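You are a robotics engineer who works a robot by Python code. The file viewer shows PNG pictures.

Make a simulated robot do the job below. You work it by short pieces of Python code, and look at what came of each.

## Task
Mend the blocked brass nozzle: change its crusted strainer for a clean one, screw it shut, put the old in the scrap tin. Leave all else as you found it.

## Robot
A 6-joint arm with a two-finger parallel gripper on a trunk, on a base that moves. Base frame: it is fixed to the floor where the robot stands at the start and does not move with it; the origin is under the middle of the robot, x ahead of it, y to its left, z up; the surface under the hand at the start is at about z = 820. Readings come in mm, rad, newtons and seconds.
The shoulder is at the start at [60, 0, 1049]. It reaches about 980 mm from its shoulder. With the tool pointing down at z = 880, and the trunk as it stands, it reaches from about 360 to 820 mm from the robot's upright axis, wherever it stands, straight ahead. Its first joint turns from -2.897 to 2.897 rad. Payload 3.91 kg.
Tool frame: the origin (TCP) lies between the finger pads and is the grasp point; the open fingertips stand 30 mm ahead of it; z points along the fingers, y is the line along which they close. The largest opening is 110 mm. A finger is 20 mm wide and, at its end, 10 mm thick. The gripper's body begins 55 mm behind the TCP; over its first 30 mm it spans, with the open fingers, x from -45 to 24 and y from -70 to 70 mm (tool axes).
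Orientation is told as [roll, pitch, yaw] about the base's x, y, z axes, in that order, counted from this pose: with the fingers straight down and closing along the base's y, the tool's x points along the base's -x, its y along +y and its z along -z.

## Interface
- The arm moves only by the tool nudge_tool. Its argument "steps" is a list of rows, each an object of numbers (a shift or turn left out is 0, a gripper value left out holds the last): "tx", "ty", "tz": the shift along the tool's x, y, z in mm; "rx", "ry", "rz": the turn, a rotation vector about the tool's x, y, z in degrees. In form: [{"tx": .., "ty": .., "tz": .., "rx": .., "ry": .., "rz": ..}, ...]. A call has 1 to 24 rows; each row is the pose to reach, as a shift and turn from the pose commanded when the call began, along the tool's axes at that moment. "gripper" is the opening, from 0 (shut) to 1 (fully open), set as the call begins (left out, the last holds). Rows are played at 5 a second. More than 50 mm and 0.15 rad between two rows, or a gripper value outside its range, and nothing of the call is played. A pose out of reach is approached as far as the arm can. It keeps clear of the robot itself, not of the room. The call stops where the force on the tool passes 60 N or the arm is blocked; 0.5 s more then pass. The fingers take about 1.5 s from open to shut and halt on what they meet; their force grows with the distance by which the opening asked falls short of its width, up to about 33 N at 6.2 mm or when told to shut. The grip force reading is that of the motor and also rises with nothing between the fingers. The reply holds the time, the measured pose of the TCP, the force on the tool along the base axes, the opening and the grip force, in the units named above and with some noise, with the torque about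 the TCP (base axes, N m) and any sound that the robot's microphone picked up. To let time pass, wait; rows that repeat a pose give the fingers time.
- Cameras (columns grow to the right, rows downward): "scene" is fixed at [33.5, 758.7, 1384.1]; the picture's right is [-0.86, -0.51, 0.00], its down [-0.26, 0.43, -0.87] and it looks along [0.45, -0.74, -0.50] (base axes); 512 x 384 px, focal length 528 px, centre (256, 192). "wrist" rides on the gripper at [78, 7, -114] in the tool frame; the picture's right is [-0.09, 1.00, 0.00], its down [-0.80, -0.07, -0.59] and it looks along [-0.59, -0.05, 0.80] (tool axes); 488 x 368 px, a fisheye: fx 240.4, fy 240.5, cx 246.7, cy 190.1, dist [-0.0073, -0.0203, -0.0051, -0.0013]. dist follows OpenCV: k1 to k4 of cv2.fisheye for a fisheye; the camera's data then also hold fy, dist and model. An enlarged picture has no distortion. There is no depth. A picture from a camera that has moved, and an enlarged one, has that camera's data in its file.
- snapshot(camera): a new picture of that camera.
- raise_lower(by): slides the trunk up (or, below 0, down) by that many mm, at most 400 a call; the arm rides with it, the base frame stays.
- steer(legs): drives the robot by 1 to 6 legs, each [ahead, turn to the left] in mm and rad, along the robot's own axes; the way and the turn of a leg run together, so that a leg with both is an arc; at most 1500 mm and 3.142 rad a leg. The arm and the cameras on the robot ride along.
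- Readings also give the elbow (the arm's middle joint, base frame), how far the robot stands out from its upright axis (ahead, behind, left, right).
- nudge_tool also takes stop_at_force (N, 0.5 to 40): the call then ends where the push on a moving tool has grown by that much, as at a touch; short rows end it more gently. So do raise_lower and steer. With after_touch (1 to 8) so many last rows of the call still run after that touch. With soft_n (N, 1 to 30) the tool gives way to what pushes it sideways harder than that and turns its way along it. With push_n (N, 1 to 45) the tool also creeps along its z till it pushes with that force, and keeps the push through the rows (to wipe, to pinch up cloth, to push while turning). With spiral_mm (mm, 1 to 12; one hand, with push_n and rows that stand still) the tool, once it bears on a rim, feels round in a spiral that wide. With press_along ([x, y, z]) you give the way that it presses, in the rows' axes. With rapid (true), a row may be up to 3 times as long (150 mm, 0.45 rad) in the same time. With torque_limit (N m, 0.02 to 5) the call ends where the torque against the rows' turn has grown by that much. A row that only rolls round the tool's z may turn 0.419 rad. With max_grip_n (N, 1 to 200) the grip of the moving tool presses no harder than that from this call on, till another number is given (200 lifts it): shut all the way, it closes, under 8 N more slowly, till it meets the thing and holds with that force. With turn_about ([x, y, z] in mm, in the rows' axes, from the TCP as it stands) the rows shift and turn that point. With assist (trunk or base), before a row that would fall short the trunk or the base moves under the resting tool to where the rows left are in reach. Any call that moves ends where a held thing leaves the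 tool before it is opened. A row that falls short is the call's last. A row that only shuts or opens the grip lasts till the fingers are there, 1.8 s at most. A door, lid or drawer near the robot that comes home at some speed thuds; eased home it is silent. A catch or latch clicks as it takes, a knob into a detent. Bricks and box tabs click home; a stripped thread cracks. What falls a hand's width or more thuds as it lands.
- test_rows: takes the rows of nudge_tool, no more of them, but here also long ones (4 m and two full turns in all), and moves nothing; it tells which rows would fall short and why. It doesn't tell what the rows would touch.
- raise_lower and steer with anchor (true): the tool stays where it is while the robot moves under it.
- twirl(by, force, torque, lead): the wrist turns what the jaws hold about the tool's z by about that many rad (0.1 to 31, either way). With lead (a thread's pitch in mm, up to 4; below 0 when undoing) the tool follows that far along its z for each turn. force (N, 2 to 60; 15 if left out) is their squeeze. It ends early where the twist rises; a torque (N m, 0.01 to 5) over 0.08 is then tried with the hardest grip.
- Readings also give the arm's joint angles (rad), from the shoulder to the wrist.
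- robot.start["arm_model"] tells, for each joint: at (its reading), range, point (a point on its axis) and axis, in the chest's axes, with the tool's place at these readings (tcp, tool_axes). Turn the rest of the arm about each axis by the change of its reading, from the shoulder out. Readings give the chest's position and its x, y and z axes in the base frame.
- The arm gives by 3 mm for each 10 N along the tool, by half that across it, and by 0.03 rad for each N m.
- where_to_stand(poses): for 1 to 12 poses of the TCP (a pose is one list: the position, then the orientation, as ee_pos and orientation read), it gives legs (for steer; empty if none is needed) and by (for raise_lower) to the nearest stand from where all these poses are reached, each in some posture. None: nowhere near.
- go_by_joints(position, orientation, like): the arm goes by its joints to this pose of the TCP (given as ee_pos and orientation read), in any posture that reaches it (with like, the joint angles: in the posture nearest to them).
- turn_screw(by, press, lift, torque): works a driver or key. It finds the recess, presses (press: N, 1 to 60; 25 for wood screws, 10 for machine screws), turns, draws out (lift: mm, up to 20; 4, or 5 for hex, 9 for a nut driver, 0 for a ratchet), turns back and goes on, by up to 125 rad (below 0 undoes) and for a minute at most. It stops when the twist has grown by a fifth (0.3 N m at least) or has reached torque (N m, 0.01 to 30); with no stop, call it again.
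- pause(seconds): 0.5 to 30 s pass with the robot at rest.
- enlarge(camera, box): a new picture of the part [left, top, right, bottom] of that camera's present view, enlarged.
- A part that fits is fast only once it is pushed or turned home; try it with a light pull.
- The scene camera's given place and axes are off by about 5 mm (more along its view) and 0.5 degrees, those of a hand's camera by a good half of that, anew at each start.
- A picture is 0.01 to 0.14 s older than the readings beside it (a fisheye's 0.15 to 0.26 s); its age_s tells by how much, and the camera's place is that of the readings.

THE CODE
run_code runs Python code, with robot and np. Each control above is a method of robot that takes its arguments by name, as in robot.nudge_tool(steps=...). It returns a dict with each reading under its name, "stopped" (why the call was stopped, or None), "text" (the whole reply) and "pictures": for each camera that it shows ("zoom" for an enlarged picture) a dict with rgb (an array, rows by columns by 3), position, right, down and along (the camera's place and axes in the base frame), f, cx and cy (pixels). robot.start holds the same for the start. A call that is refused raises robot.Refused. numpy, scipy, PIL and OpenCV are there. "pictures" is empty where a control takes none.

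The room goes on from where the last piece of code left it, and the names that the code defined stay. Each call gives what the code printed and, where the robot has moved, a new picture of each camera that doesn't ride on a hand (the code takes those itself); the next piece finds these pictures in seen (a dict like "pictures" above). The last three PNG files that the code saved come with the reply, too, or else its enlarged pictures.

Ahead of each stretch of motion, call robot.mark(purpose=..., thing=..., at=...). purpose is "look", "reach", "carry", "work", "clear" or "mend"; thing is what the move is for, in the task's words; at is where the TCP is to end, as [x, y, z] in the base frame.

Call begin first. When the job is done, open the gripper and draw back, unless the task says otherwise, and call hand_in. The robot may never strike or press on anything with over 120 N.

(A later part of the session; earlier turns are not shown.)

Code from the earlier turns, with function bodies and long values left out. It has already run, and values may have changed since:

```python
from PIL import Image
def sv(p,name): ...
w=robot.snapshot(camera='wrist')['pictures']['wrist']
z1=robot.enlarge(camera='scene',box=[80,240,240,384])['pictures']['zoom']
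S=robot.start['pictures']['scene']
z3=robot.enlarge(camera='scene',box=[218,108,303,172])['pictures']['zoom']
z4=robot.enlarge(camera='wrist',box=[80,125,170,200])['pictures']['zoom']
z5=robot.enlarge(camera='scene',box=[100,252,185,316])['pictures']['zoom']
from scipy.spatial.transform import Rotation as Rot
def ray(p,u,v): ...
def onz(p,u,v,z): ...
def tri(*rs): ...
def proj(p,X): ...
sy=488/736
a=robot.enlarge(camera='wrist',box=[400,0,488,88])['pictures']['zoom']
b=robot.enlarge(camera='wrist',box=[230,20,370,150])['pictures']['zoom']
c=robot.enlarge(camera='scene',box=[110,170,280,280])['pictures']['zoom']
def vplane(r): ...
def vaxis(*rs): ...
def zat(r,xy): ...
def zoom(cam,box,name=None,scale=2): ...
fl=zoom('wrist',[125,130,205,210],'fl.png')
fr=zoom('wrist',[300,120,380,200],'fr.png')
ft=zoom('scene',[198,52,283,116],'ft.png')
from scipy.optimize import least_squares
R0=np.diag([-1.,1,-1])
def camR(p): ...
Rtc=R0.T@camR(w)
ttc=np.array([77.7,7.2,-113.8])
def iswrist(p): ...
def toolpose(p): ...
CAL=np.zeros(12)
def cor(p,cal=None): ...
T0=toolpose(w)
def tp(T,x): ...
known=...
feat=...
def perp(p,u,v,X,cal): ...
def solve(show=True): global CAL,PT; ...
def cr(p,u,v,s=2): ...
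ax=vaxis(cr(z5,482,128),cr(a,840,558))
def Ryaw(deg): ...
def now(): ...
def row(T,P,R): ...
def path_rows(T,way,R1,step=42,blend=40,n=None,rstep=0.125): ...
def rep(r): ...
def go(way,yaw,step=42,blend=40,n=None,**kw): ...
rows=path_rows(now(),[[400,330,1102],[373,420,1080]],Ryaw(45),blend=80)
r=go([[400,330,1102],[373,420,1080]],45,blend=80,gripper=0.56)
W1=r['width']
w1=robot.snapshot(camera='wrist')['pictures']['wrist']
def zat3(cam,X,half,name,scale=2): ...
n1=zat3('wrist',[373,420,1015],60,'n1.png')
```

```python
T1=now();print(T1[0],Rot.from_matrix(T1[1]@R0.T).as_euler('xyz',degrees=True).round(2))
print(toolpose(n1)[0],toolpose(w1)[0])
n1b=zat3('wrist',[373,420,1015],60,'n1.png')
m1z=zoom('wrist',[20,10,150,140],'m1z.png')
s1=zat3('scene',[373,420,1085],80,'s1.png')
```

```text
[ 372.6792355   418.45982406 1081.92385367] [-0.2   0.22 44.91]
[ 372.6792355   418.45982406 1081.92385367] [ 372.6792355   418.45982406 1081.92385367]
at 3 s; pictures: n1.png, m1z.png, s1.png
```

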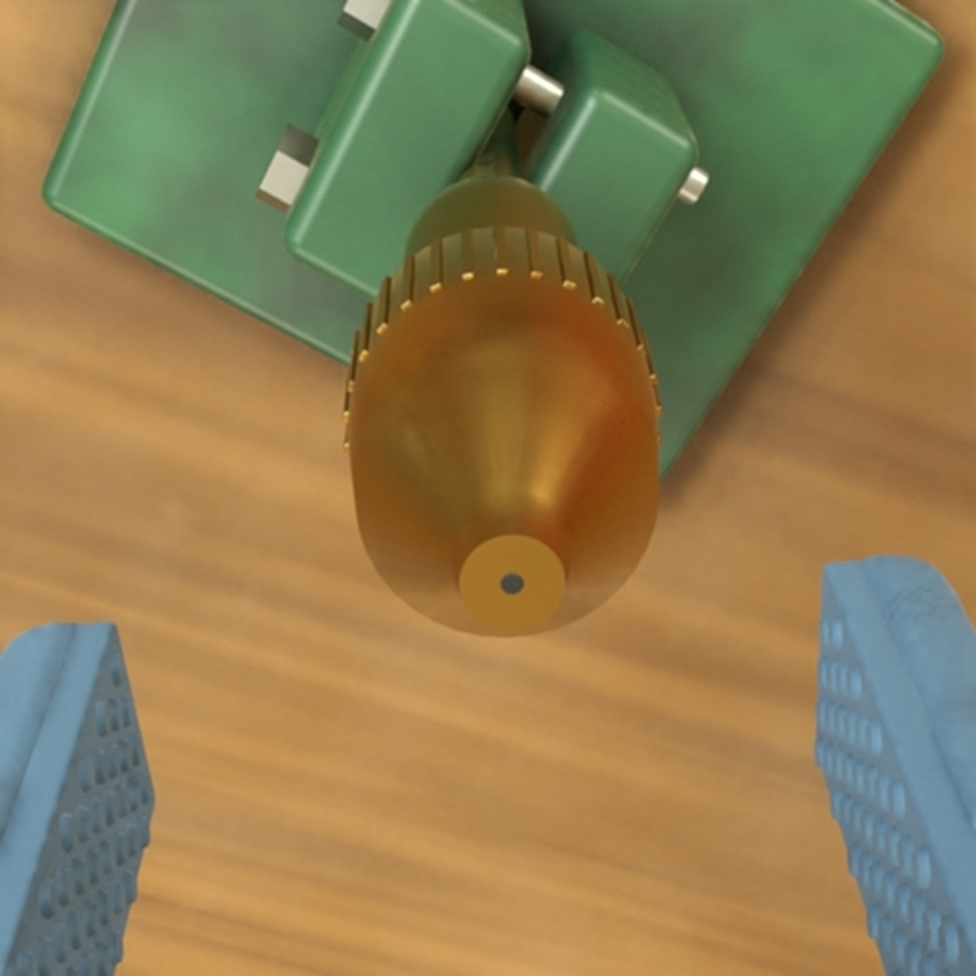

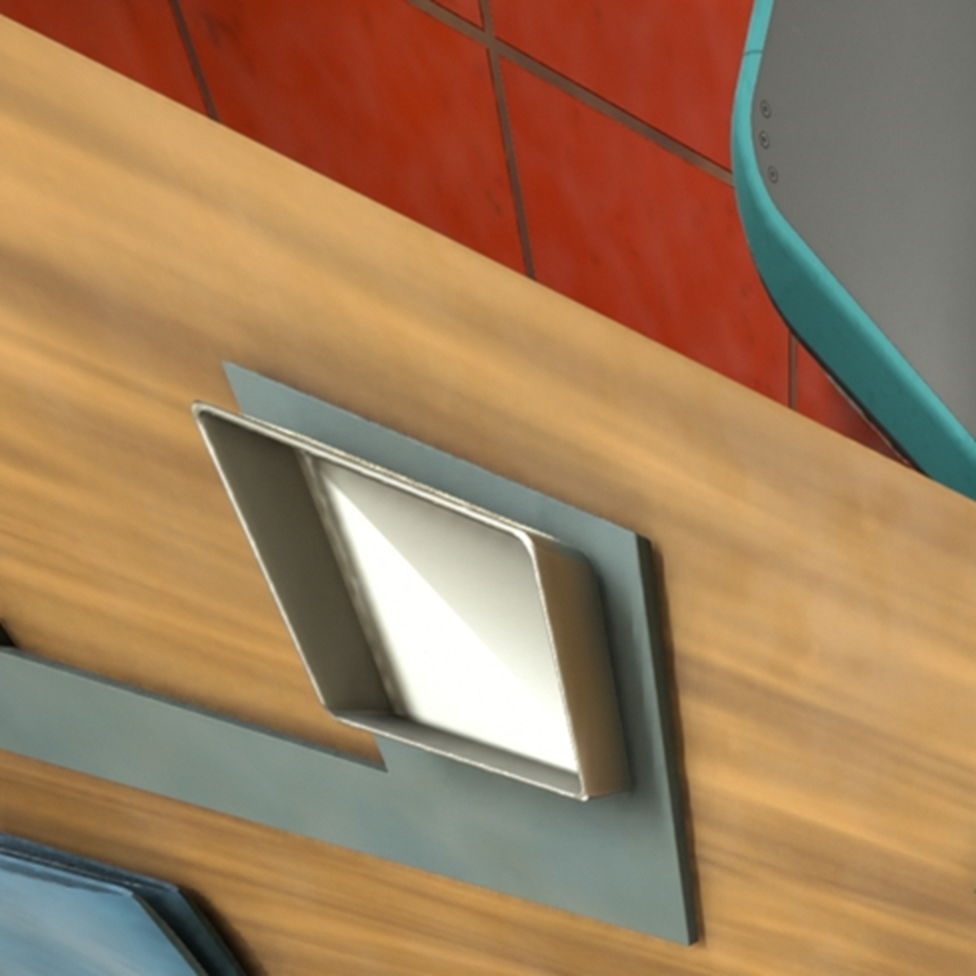

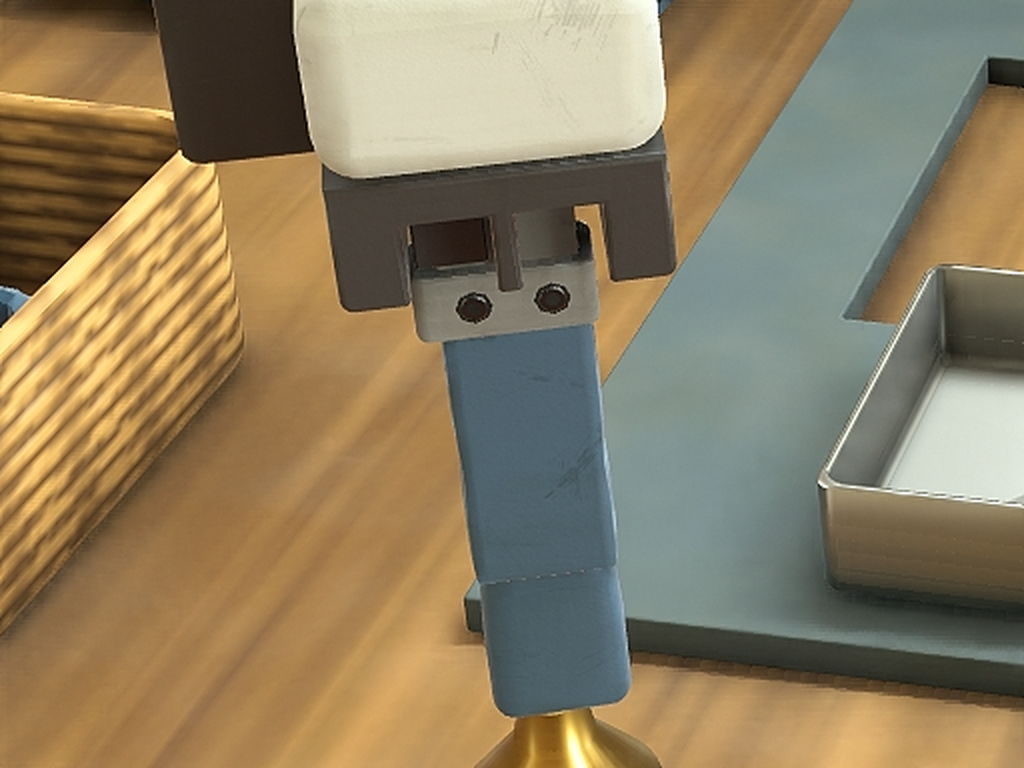

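```python
print(r['text'])
print(toolpose(r['pictures']['wrist'])[0] if 'wrist' in r['pictures'] else r['pictures'].keys())
AM=robot.start['arm_model']
def fk(r):
    q=np.array(r['joint angles'])-np.array(AM['at']);P=np.array(AM['tcp']);R=np.array(AM['tool_axes']).T
    for i in reversed(range(7)):
        M=Rot.from_rotvec(np.array(AM['axis'][i])*q[i]).as_matrix();o=np.array(AM['point'][i]);P=o+M@(P-o);R=M@R
    C=np.array(r['chest axes']).T
    return np.array(r['chest position'])+C@P,C@R
print(fk(r)[0],fk(robot.start)[0])
print('tip',tri(cr(z5,482,128),cr(n1b,512,583)))
for n,uv in (('m3',(222,361)),('m4',(637,533)),('m5',(689,945))):
    print(n,perp(m1z,uv[0]/2,uv[1]/2,PT[n],CAL))
h=W1/2
for X,uv in (([10,-h,30],(116,622)),([-10,-h,30],(156,800)),([10,h,30],(823,563)),([-10,h,30],(815,750))):
    print(perp(n1b,uv[0]/2,uv[1]/2,tp(T1,X),CAL))
for X in ([10,h,30],[-10,h,30],[0,h+10,30],[10,h,-30],[-10,h,-30]): print(X,proj(cor(s1),tp(T1,X))*2)
```

```text
time_s: 2.9
ee_pos: [372.6, 420.8, 1081.3]
orientation: [-0.003, 0.001, 0.785]
force: [-0.2, -0.2, 0.0]
wrist_torque: [-0.01, -0.02, -0.02]
width: 61.4
grip_force: 0.2
joint angles: [-0.932, 0.353, 0.0, 1.665, -0.003, 1.126, 0.147]
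elbow: [163.9, 140.4, 1409.8]
joints allow a turn about the tool's z of: [2.793, -3.142]
trunk travel left (down, up): [-474.0, 136.0]
robot x, y, heading: [-2.4, 3.0, -0.005]
stands out: [429.0, 260.0, 477.0, 263.0]
chest position: [0.8, 0.3, 1050.4]
chest axes: [[1.0, 0.0, 0.0001], [0.0, 1.0, 0.0001], [-0.0001, -0.0001, 1.0]]
dict_keys([])
[ 373.17138193  420.02826412 1082.10376427] [ 499.52619192   21.85039359 1104.2614039 ]
tip (array([ 371.3,  422.8, 1025.8]), [0.88, 0.88])
m3 (array([ 0.93096177, -0.8223318 ]), np.float64(531.8082827764746))
m4 (array([-0.80246903, -0.87720104]), np.float64(431.2908142473586))
m5 (array([-0.16842037, -1.16096182]), np.float64(484.31199131945624))
(array([ 0.25177144, -0.55782825]), np.float64(160.62817600390252))
(array([0.38952692, 0.27687345]), np.float64(170.46414528252203))
(array([-0.24176313, -0.25145437]), np.float64(158.9084828862779))
(array([-0.26721587,  0.470334  ]), np.float64(168.84368158481578))
[10, 30.7, 30] [615.97266687 652.92176534]
[-10, 30.7, 30] [487.1933869  670.98205586]
[0, 40.7, 30] [555.51462587 700.41724032]
[10, 30.7, -30] [577.82279303 332.1129962 ]
[-10, 30.7, -30] [440.87488013 348.57673571]
at 3 s; pictures: none, as the robot has not moved
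```

```python
r=robot.pause(seconds=0.5);T1b=rep(r);print(fk(r)[0])
n1c=zoom('wrist',[191,74,311,194],'n1.png')
print(n1b['cx'],n1b['cy'],n1b['f'],n1c['cx'],n1c['cy'],n1c['f'])
s1c=zat3('scene',[373,420,1085],80,'s1.png')
```

```text
{'stopped': None, 'time_s': 3.4, 'ee_pos': [372.8, 420.6, 1081.2], 'orientation': [-0.001, 0.001, 0.785], 'force': [-0.7, 0.1, -0.9], 'wrist_torque': [0.0, 0.01, -0.01], 'width': 61.4, 'grip_force': 0.0, 'joint angles': [-0.932, 0.353, 0.0, 1.667, -0.002, 1.126, 0.147]}
   ['mean force: [-0.11, 0.41, -0.23]']
   cam pose [ 372.98  418.33 1081.75] [-0.14  0.2  44.86]
[ 372.83407203  419.81283721 1081.2464646 ]
221.3 442.0 886.0 225.3 473.2 874.4
at 3 s; pictures: scene, n1.png, s1.png
```

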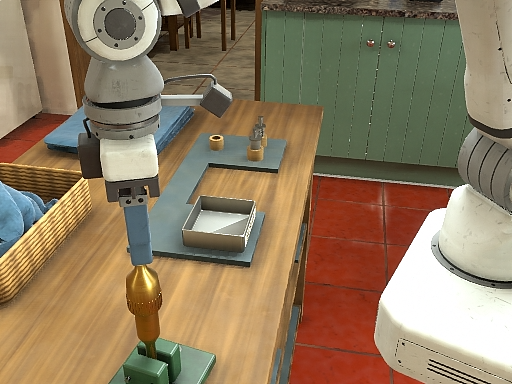

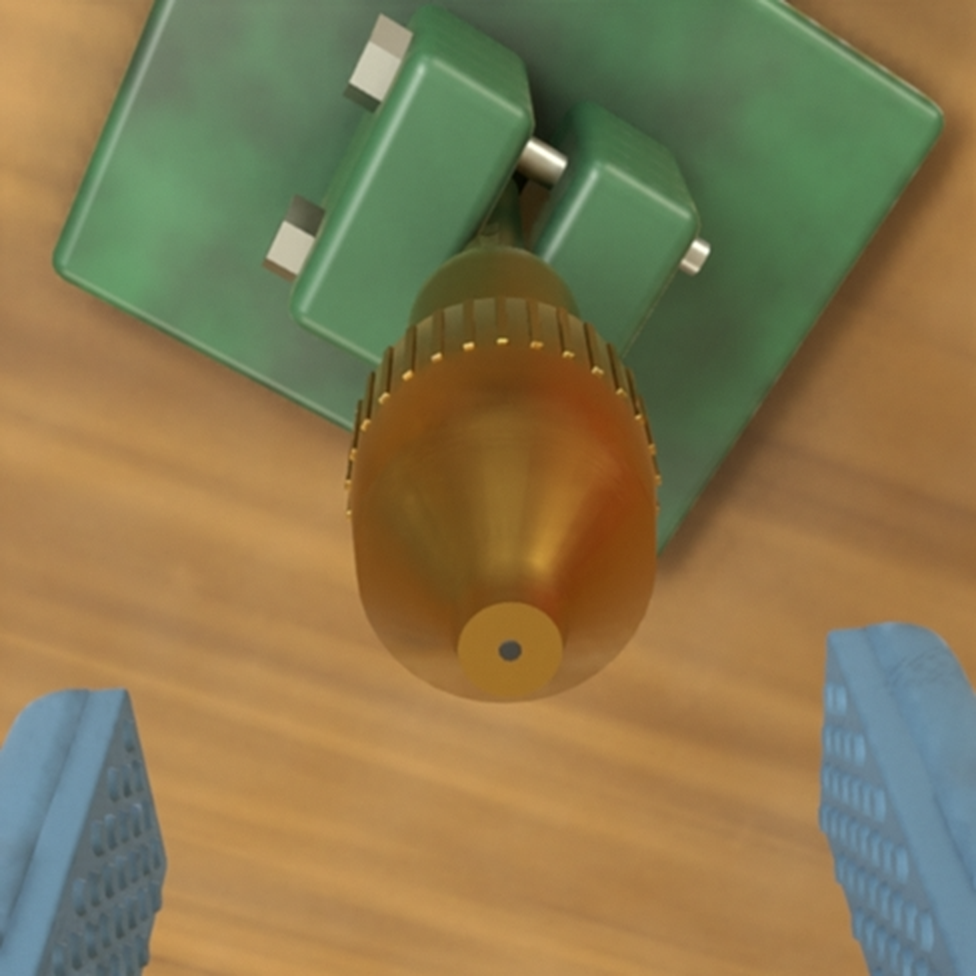

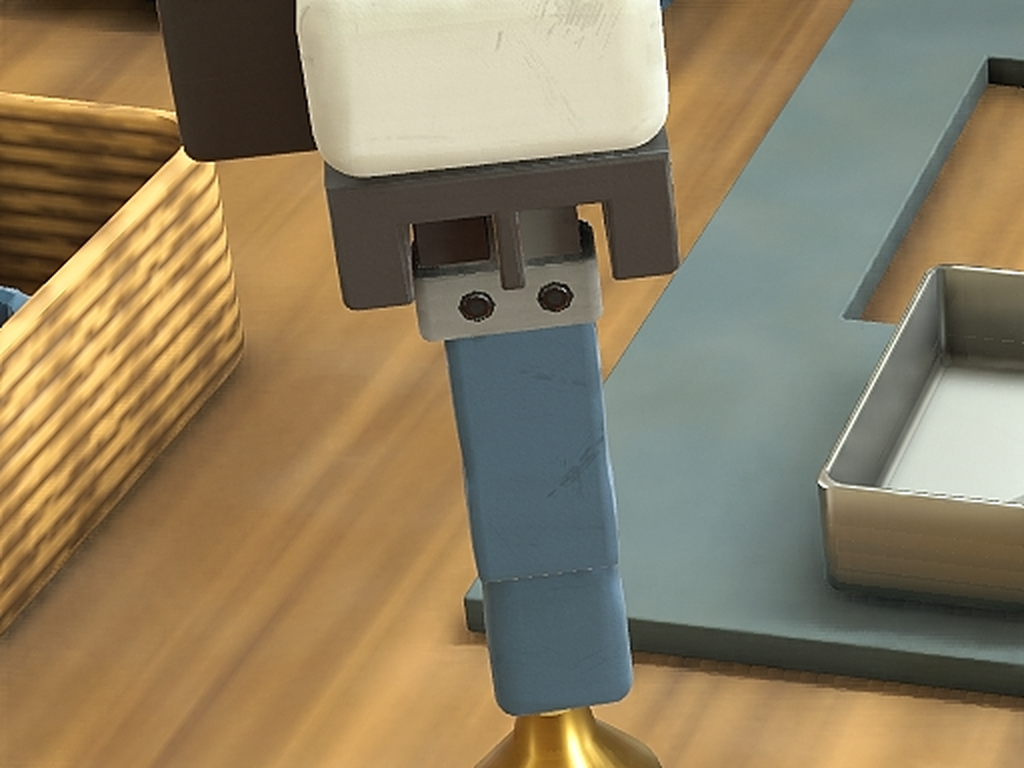

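```python
feat['tip']=[(z5,241,64),(n1c,510/2,650.5/2)]
feat['m3'].append((m1z,222/2,361/2));feat['m4'].append((m1z,637/2,533/2));feat['m5'].append((m1z,689/2,945/2))
for X,uv in (([10,-h,30],(126,689)),([-10,-h,30],(167,864)),([10,h,30],(828,631)),([-10,h,30],(819,820))):
    known.append((n1c,uv[0]/2,uv[1]/2,tp(T1b,X)))
known+= [(s1c,632/2,662/2,tp(T1b,[10,h,30])),(s1c,492/2,679/2,tp(T1b,[-10,h,30]))]
# use the mid point only
known=known[:-2]+[(s1c,562/2,670/2,tp(T1b,[0,h,30]))]
solve()
tip=PT['tip'];print('tip in tool',T1b[1].T@(tip-T1b[0]))
from PIL import ImageDraw
def overlay(p,circles,name,scale=2):
    im=Image.fromarray(p['rgb']);im=im.resize((im.width*scale,im.height*scale),Image.LANCZOS);d=ImageDraw.Draw(im);q=cor(p)
    for cc in circles:
        C,rad=cc[:2];Rm=cc[2] if len(cc)>2 else np.eye(3)
        for t in np.linspace(0,2*np.pi,72,endpoint=False):
            u,v=proj(q,np.array(C)+Rm@np.array([np.cos(t),np.sin(t),0])*rad)*scale
            d.ellipse([u-1,v-1,u+1,v+1],fill=(0,255,255))
    im.save(name)
cs=[(tip,5.7),(tip-[0,0,38],19.2),(tip-[0,0,56],19.2),(tip-[0,0,95],13.5)]
overlay(z5,cs,'o1.png');overlay(n1c,cs,'o2.png');overlay(z1,cs,'o3.png')
```

```text
CAL [-2.67 -5.58  1.69 -0.12 -0.21  0.12  2.72 -3.41 10.03 -0.51  0.39 -0.44] cost 11.7
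[[-0.1, -0.2], [0.1, 0.6], [0.0, -0.4], [-0.1, 0.3], [-0.4, -0.2], [0.0, 0.0], [0.5, 0.2], [0.3, -0.4], [0.4, 0.5], [-0.4, -0.3], [-0.3, 0.0], [-0.0, -0.1]]
knobA [ 591.6 -189.4  905.5] [[0.1, 0.0], [0.1, 0.1]]
knobB [ 616.3 -254.3  905.4] [[0.1, 0.0], [0.1, 0.1]]
m1 [ 576.5 -315.8  831.1] [[-0.1, 0.0], [-0.1, -0.1]]
m2 [ 520.  -168.1  831.2] [[-0.2, -0.0], [-0.2, -0.2]]
m3 [ 4.561e+02 -2.000e-01  8.322e+02] [[0.1, -0.0], [0.0, 0.1], [0.6, 0.0]]
m4 [400.6 146.  830.5] [[-0.4, 0.1], [-0.2, -0.6], [-1.2, 0.1]]
m5 [604.4 224.1 831. ] [[0.3, 0.2], [0.1, 0.2], [-0.2, -0.2]]
m6 [ 668.9 -113.2  830.1] [[0.1, 0.1], [0.0, 0.0]]
v1 [334.8 343.3 831.5] [[0.8, 0.1], [0.6, 0.8]]
v3 [356.  391.  882.6] [[1.0, 0.2], [1.0, 1.1]]
tip [ 372.8  422.3 1025.9] [[-0.1, -0.0], [0.0, -0.1]]
tip in tool [-2.88057394  3.07034729 55.8483451 ]
at 3 s; pictures: o1.png, o2.png, o3.png
```

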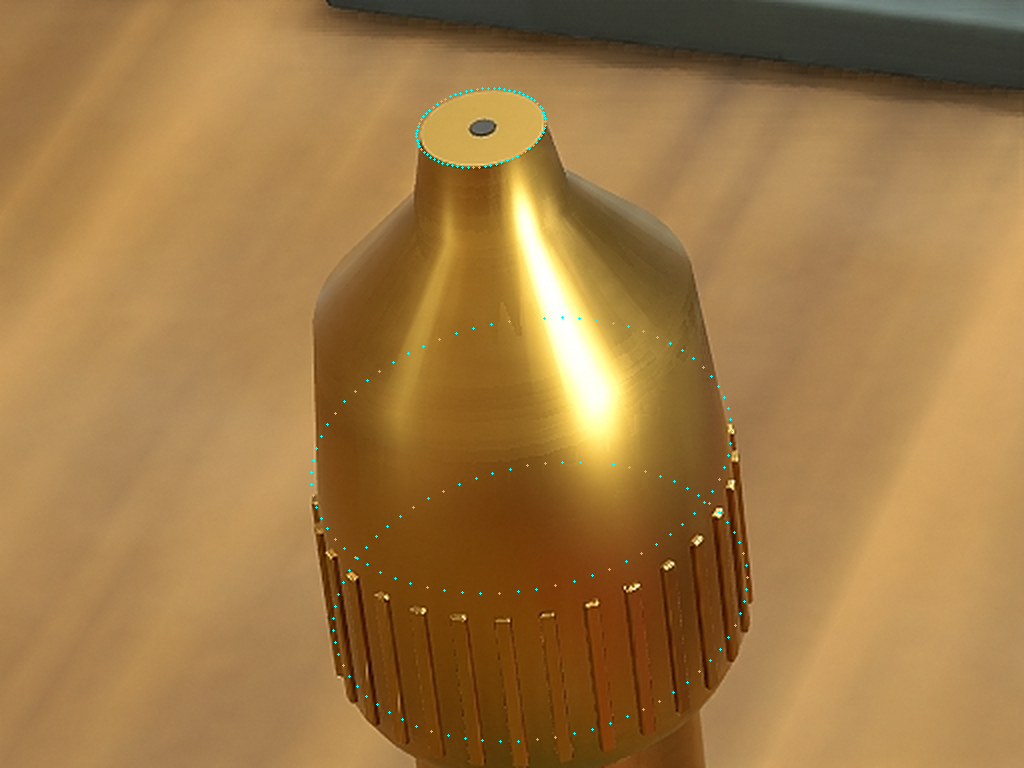

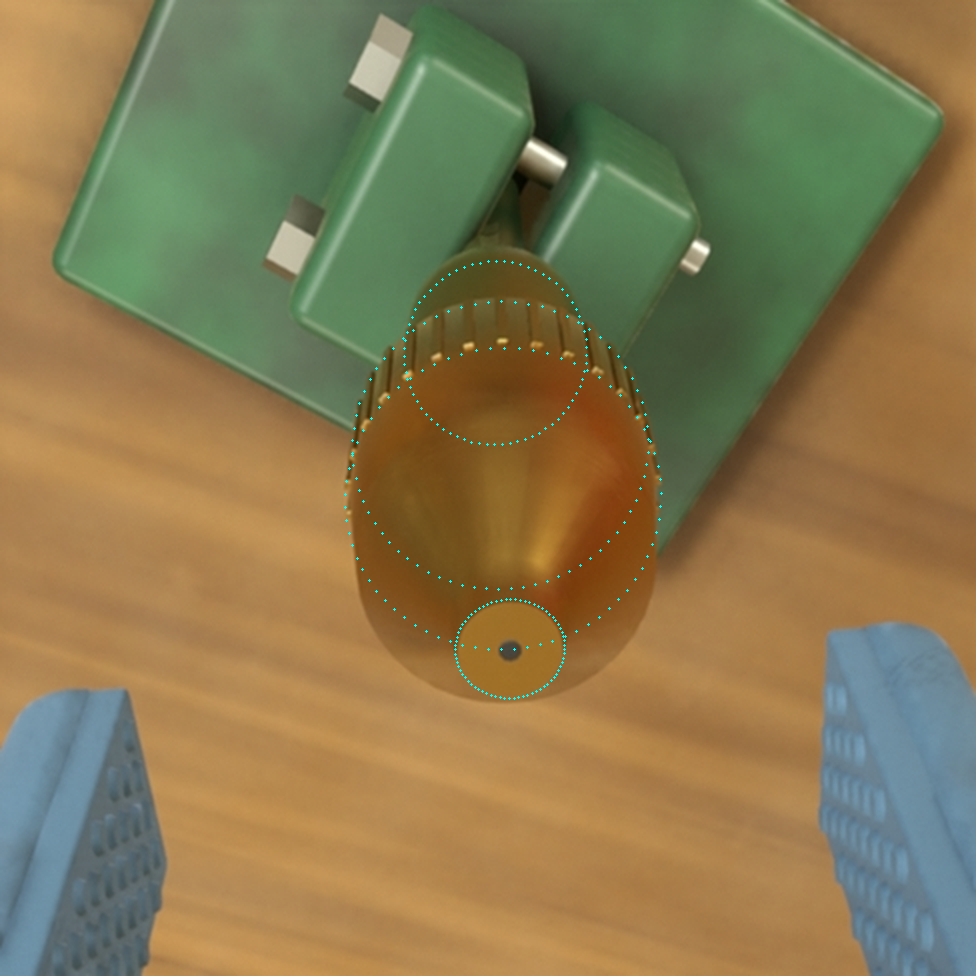

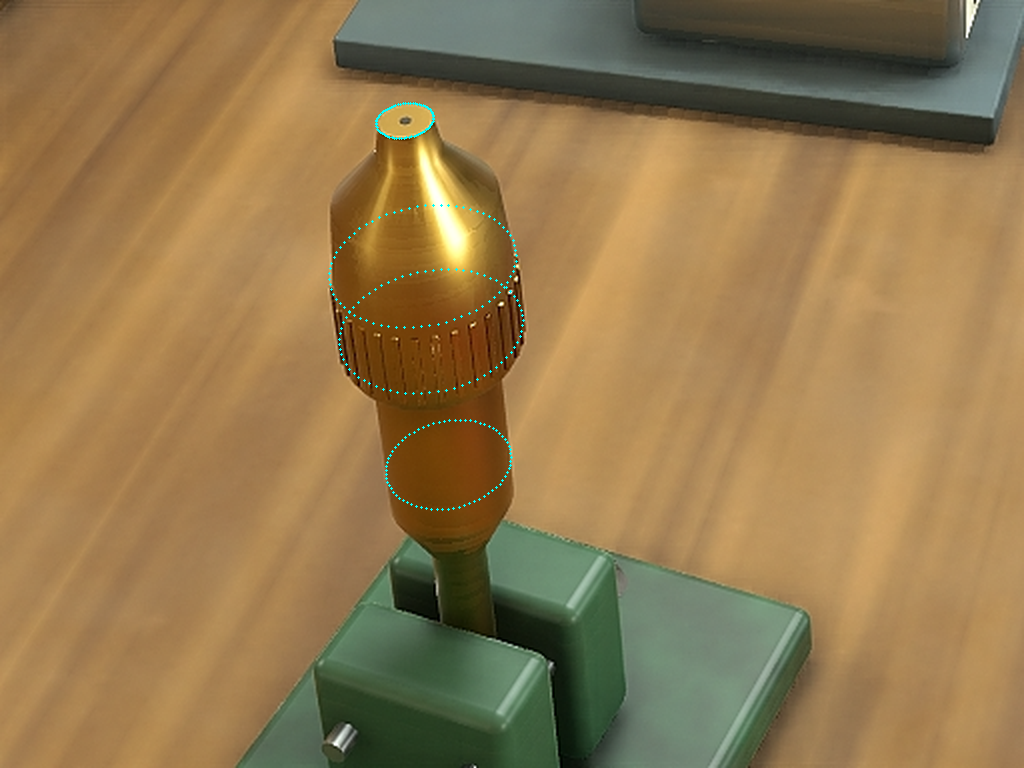

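```python
AX=np.array([372.8,422.3])
robot.mark(purpose='reach',thing='brass nozzle cap',at=[*AX,999.5])
r=go([[*AX,1060],[*AX,999.5]],45,step=25,blend=10)
T2=now()
n2=zat3('wrist',[*AX,1000],70,'n2.png');s2=zat3('scene',[*AX,990],55,'s2.png')
overlay(n2,cs,'n2.png')
print(proj(cor(n2),tip)*2,proj(cor(s2),tp(T2,[0,h,30]))*2)
```

```text
{'stopped': None, 'time_s': 5.1, 'ee_pos': [373.0, 424.3, 997.9], 'orientation': [-0.001, 0.001, 0.785], 'force': [0.3, -0.8, 0.0], 'wrist_torque': [-0.03, -0.03, -0.01], 'width': 61.4, 'grip_force': 0.1, 'joint angles': [-0.937, 0.447, 0.0, 1.759, -0.002, 0.935, 0.154]}
   ["joints allow a turn about the tool's z of: [2.793, -3.142]"]
   cam pose [371.83 423.8  999.21] [-0.13  0.08 44.86]
[483.21602529 700.83837738] [546.85077646 704.02964591]
at 5 s; pictures: scene, s2.png, n2.png
```

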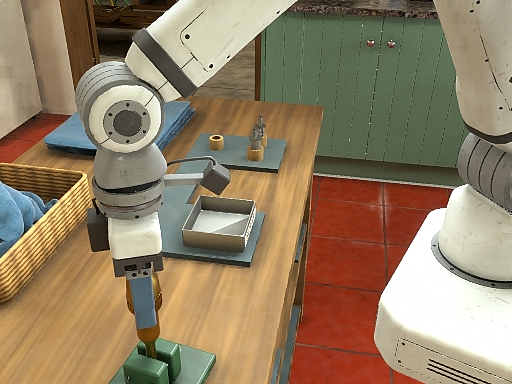

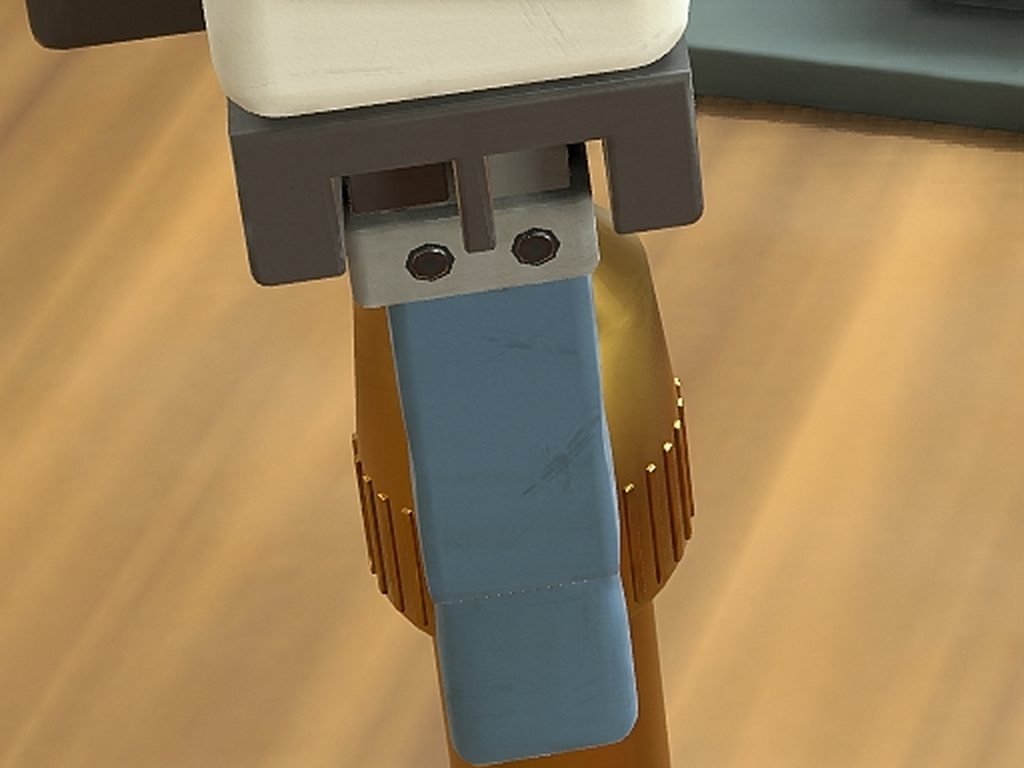

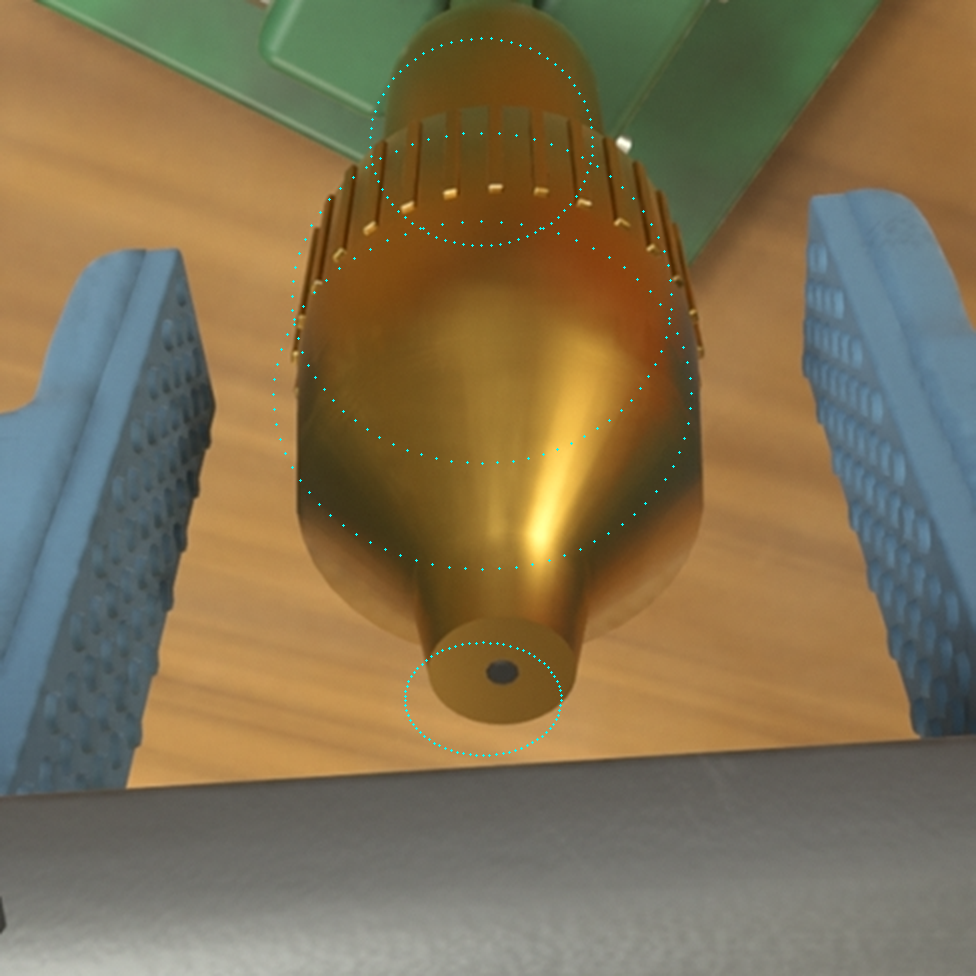

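```python
r=robot.pause(seconds=0.5);T2=rep(r)
n2=zat3('wrist',[*AX,1000],70,'n2.png');s2=zat3('scene',[*AX,990],55,'s2.png')
overlay(n2,cs,'n2.png')
print(proj(cor(n2),tip)*2,proj(cor(s2),tp(T2,[0,h,30]))*2)
```

```text
{'stopped': None, 'time_s': 5.6, 'ee_pos': [373.2, 424.0, 998.3], 'orientation': [-0.001, 0.001, 0.785], 'force': [0.3, 0.0, 0.5], 'wrist_torque': [0.01, -0.02, 0.0], 'width': 61.4, 'grip_force': 0.2, 'joint angles': [-0.935, 0.449, 0.0, 1.759, -0.002, 0.935, 0.152]}
   ['mean force: [0.07, 0.29, -0.16]']
   cam pose [373.45 423.03 999.18] [-0.13  0.17 44.9 ]
[490.51342055 699.837074  ] [541.22576652 694.77811   ]
at 6 s; pictures: scene, s2.png, n2.png
```

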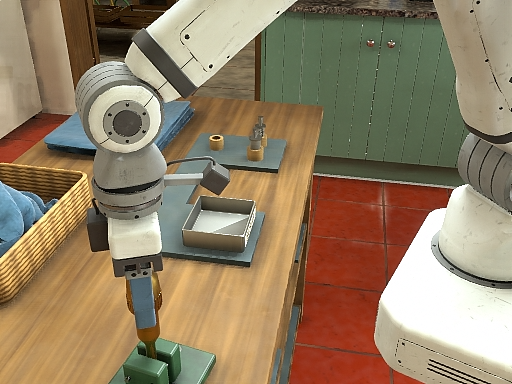

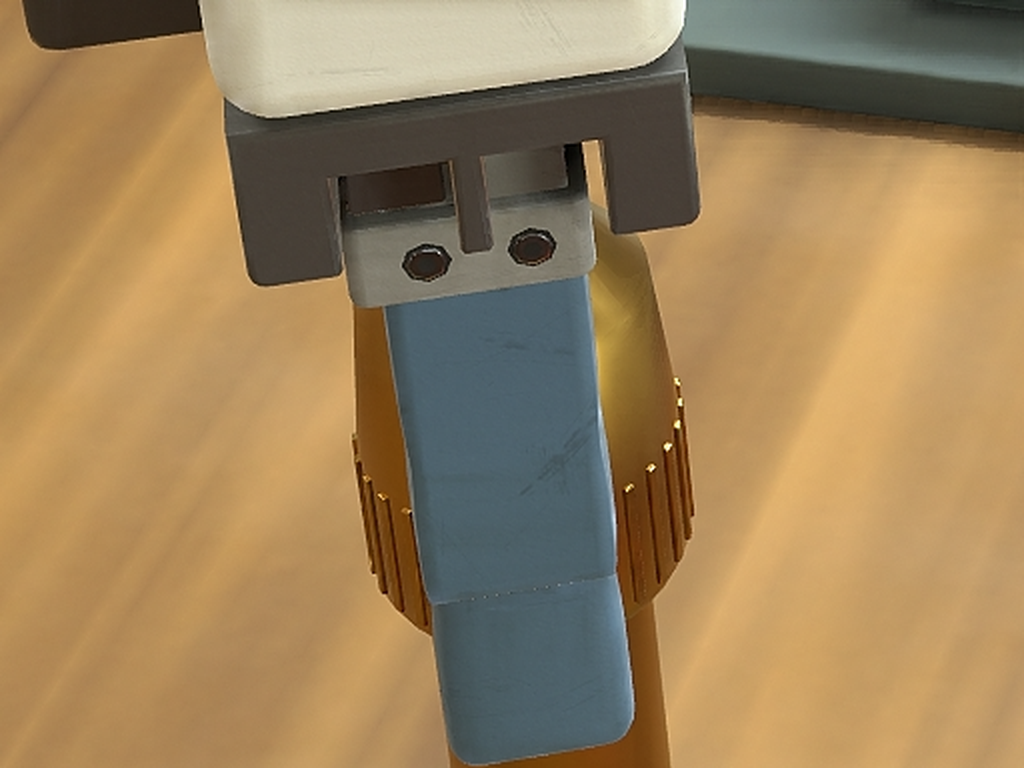

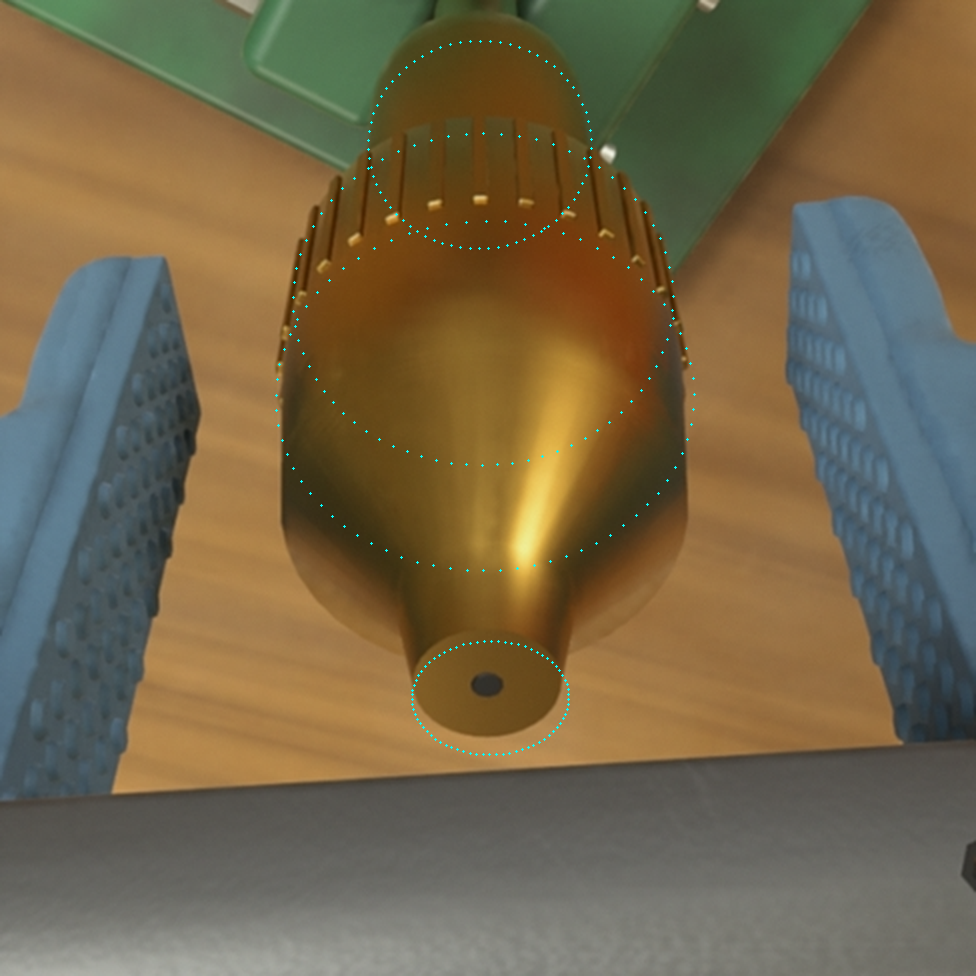

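```python
def Tof(pos,rpy): return np.array(pos,float),Rot.from_euler('xyz',rpy).as_matrix()@R0
def setT(p,T):
    p['position']=T[0]+T[1]@ttc;p['right'],p['down'],p['along']=(T[1]@Rtc).T;p['T']=T;return p
LAST=r
def now(): return Tof(LAST['ee_pos'],LAST['orientation'])
def rep(r):
    global LAST;LAST=r
    print({k:r[k] for k in r if k in('stopped','time_s','ee_pos','orientation','force','wrist_torque','width','grip_force','joint angles')})
    print('  ',[l for l in r['text'].split('\n') if not l.startswith(('time_s','ee_pos','orientation','force:','wrist_torque','width','grip_force','joint angles','elbow','trunk','robot x','stands','chest'))])
    return now()
def zoom(cam,box,name=None,scale=2):
    p=robot.enlarge(camera=cam,box=[int(round(x)) for x in box])['pictures']['zoom']
    if cam=='wrist': setT(p,now())
    if name:
        im=Image.fromarray(p['rgb']);im.resize((im.width*scale,im.height*scale),Image.LANCZOS).save(name)
    return p
T1b=Tof([372.7,420.7,1081.2],[-0.0015,0.001,0.785]);T2=Tof([373.2,424.1,998.2],[-0.001,0.001,0.785])
for p in (n1c,m1z): setT(p,T1b)
setT(n2,T2)
known=known[:7]
for X,uv in (([10,-h,30],(126,689)),([-10,-h,30],(167,864)),([10,h,30],(828,631)),([-10,h,30],(819,820))):
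    known.append((n1c,uv[0]/2,uv[1]/2,tp(T1b,X)))
known+=[(s1c,562/2,670/2,tp(T1b,[0,h,30])),(s2,541/2,700/2,tp(T2,[0,h,30]))]
feat['tip']=[(z5,241,64),(n1c,510/2,650.5/2),(n2,487/2,684/2)]
solve();tip=PT['tip']
print('tip in tool',T2[1].T@(tip-T2[0]))
cs=[(tip,5.5),(tip-[0,0,41],19.2),(tip-[0,0,59],19.2),(tip-[0,0,100],13.5)]
overlay(n2,cs,'n2.png');overlay(s2,cs,'s2.png')
```

```text
CAL [-1.59 -4.73  1.42  0.14 -0.57  0.07 -2.02 -0.69  9.75 -0.35  0.73 -0.69] cost 20.9
[[0.0, -0.3], [0.2, 0.5], [-0.1, -0.5], [-0.1, 0.3], [-0.5, -0.1], [-0.1, 0.2], [0.8, -0.2], [0.4, -0.5], [0.5, 0.4], [-0.6, -0.4], [-0.4, -0.0], [-0.3, 0.1], [0.1, -0.5]]
knobA [ 590.3 -190.7  906.1] [[0.1, 0.0], [0.1, 0.2]]
knobB [ 614.8 -255.7  906.3] [[0.1, 0.0], [0.1, 0.2]]
m1 [ 574.3 -317.3  832.7] [[-0.0, 0.0], [-0.1, -0.1]]
m2 [ 518.3 -169.5  832. ] [[-0.1, -0.0], [-0.1, -0.2]]
m3 [454.8  -1.2 832.3] [[0.1, 0.0], [0.1, 0.2], [0.7, -1.0]]
m4 [399.8 145.3 830.1] [[-0.4, 0.1], [-0.2, -0.4], [-1.6, -1.1]]
m5 [603.9 222.8 829.2] [[0.2, 0.2], [0.1, 0.2], [-0.5, -2.0]]
m6 [ 667.4 -115.1  829.9] [[0.2, 0.1], [0.0, 0.1]]
v1 [334.4 343.1 830.6] [[0.8, 0.1], [0.6, 0.8]]
v3 [355.9 391.  881.3] [[0.9, 0.2], [1.0, 1.0]]
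tip [ 372.6  423.8 1024.8] [[0.0, 0.2], [-0.7, -0.8], [0.2, 1.0]]
tip in tool [  0.65236423   0.15068118 -26.56169554]
at 6 s; pictures: n2.png, s2.png
```

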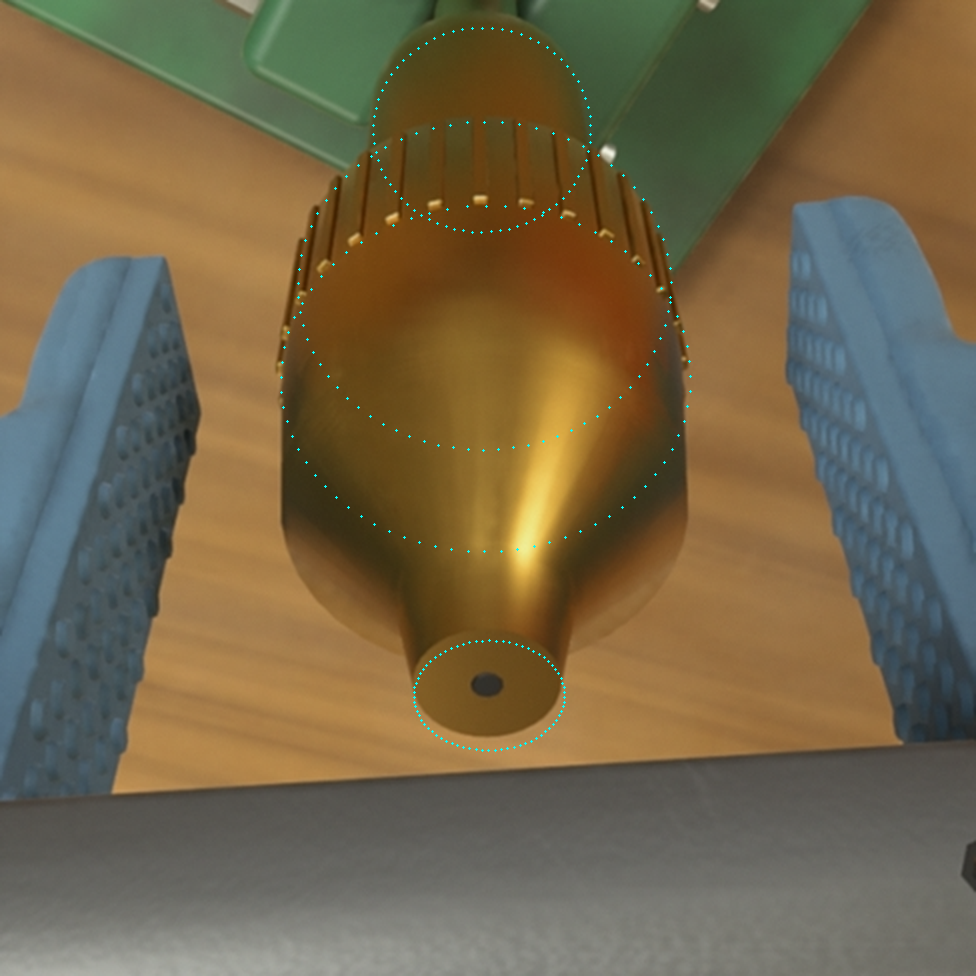

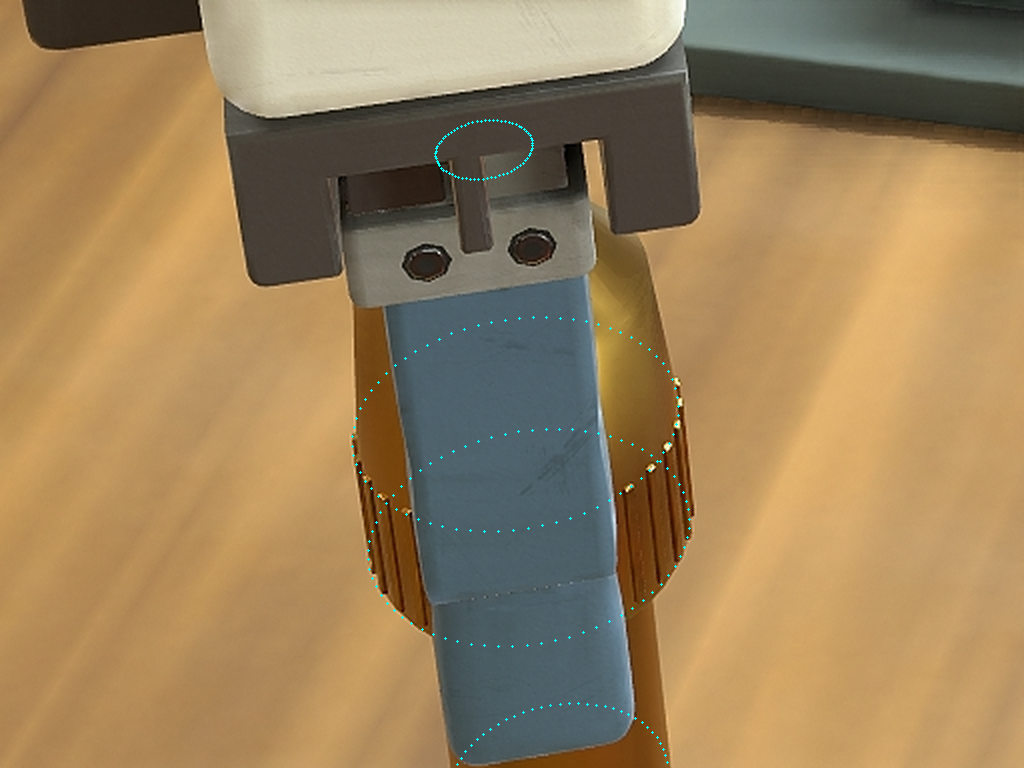

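```python
robot.mark(purpose='work',thing='brass nozzle cap',at=[372.6,423.6,1000])
r=robot.nudge_tool(steps=[{'tx':0.8,'ty':0.1}],gripper=0.3);rep(r)
r=robot.twirl(by=-6.28,force=30,torque=1.5,lead=-2.0);rep(r)
n3=zat3('wrist',[*AX,1000],70,'n3.png');s3=zat3('scene',[*AX,990],55,'s3.png')
overlay(s3,cs,'s3.png')
```

```text
{'stopped': None, 'time_s': 6.8, 'ee_pos': [372.0, 423.7, 997.4], 'orientation': [0.006, 0.0, 0.785], 'force': [0.0, -0.4, 0.4], 'wrist_torque': [0.02, -0.01, 0.02], 'width': 37.4, 'grip_force': 18.9, 'joint angles': [-0.932, 0.445, 0.0, 1.765, 0.007, 0.93, 0.143]}
   ["joints allow a turn about the tool's z of: [2.793, -3.142]"]
{'stopped': None, 'time_s': 25.4, 'ee_pos': [372.7, 424.0, 1001.7], 'orientation': [0.01, -0.003, 0.793], 'force': [-0.5, 0.7, 0.2], 'wrist_torque': [0.01, 0.01, 0.02], 'width': 57.4, 'grip_force': 0.0, 'joint angles': [-0.93, 0.44, 0.0, 1.763, 0.014, 0.934, 0.131]}
   ['mean force: [-0.38, -0.48, -2.32]', 'fingers rolled: -6.283', 'strokes: 4']
at 25 s; pictures: scene, n3.png, s3.png
```

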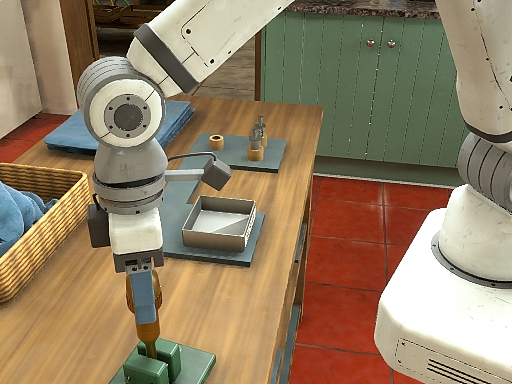

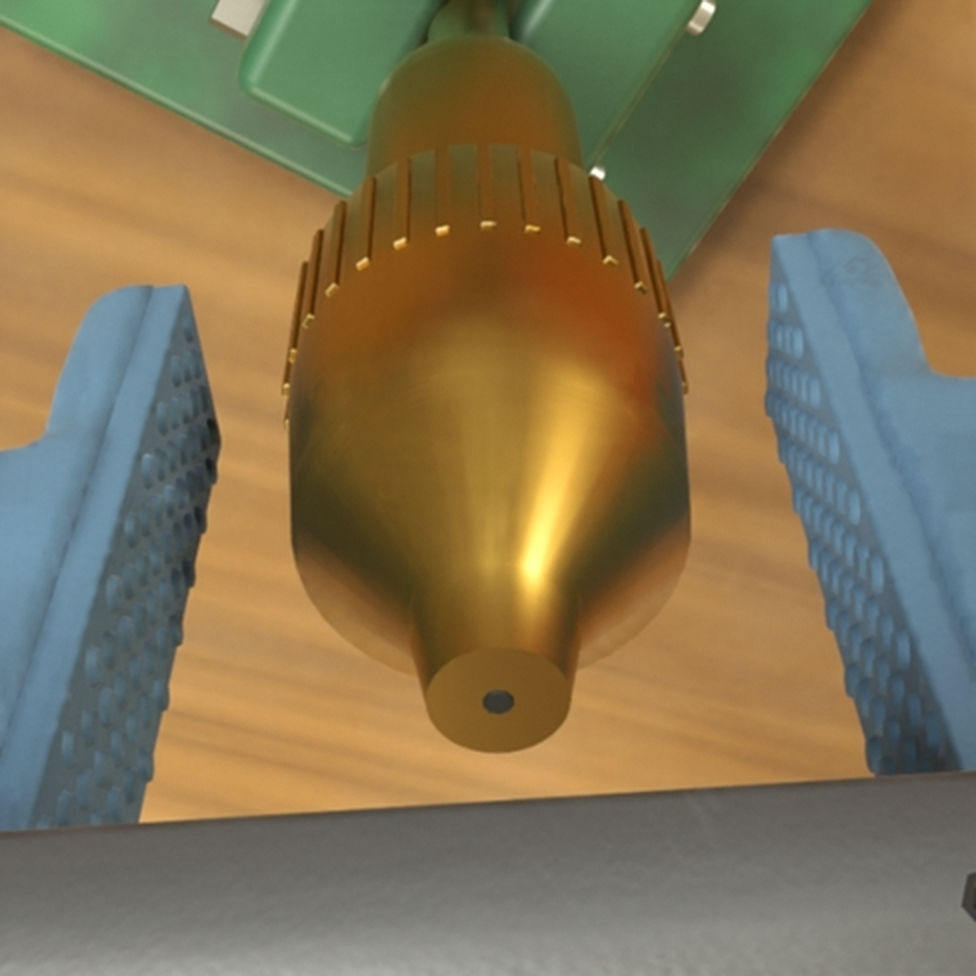

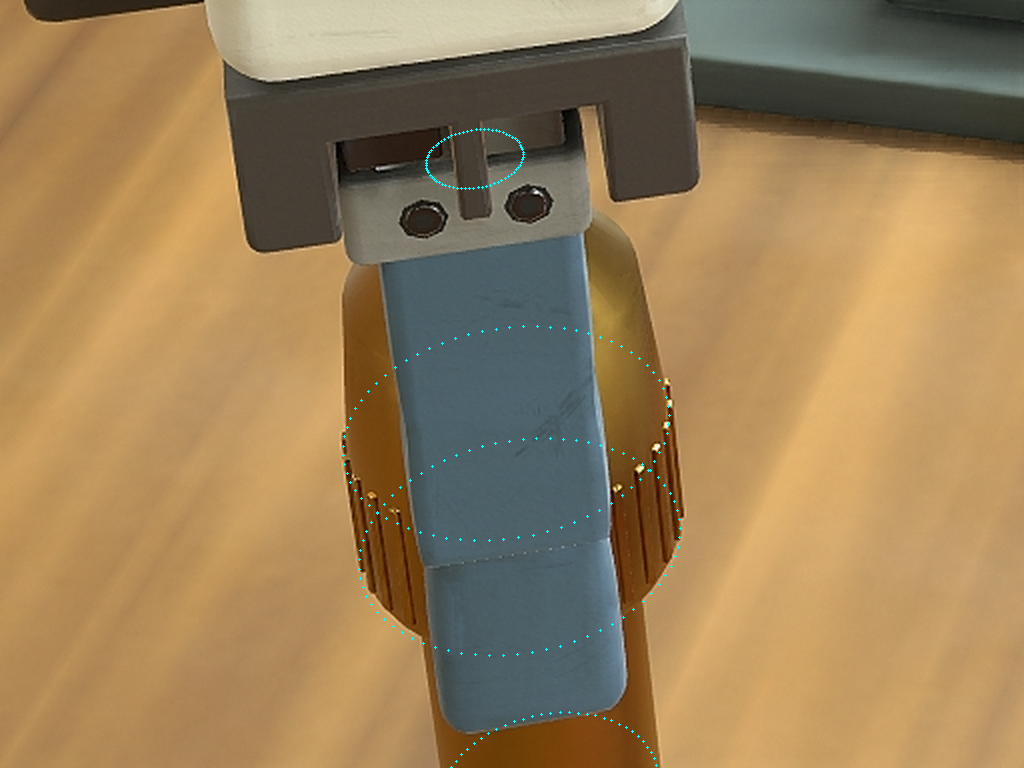

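```python
robot.mark(purpose='work',thing='brass nozzle cap',at=[372.6,423.8,1006])
r=robot.twirl(by=-22,force=20,torque=1.0,lead=-2.0);rep(r)
n4=zat3('wrist',[*AX,1000],70,'n4.png');s4=zat3('scene',[*AX,990],55,'s4.png')
overlay(s4,cs,'s4.png')
```

```text
{'stopped': 'it has come off its thread and is still held', 'time_s': 73.6, 'ee_pos': [372.7, 423.9, 1011.4], 'orientation': [-0.007, -0.003, -2.684], 'force': [0.1, 0.1, -0.3], 'wrist_torque': [0.02, 0.03, -0.01], 'width': 37.0, 'grip_force': 18.8, 'joint angles': [-0.932, 0.428, 0.0, 1.752, 0.009, 0.96, -2.672]}
   ['fingers rolled: -21.642', 'strokes: 8', 'stopped: it has come off its thread and is still held']
at 74 s; pictures: scene, n4.png, s4.png
```

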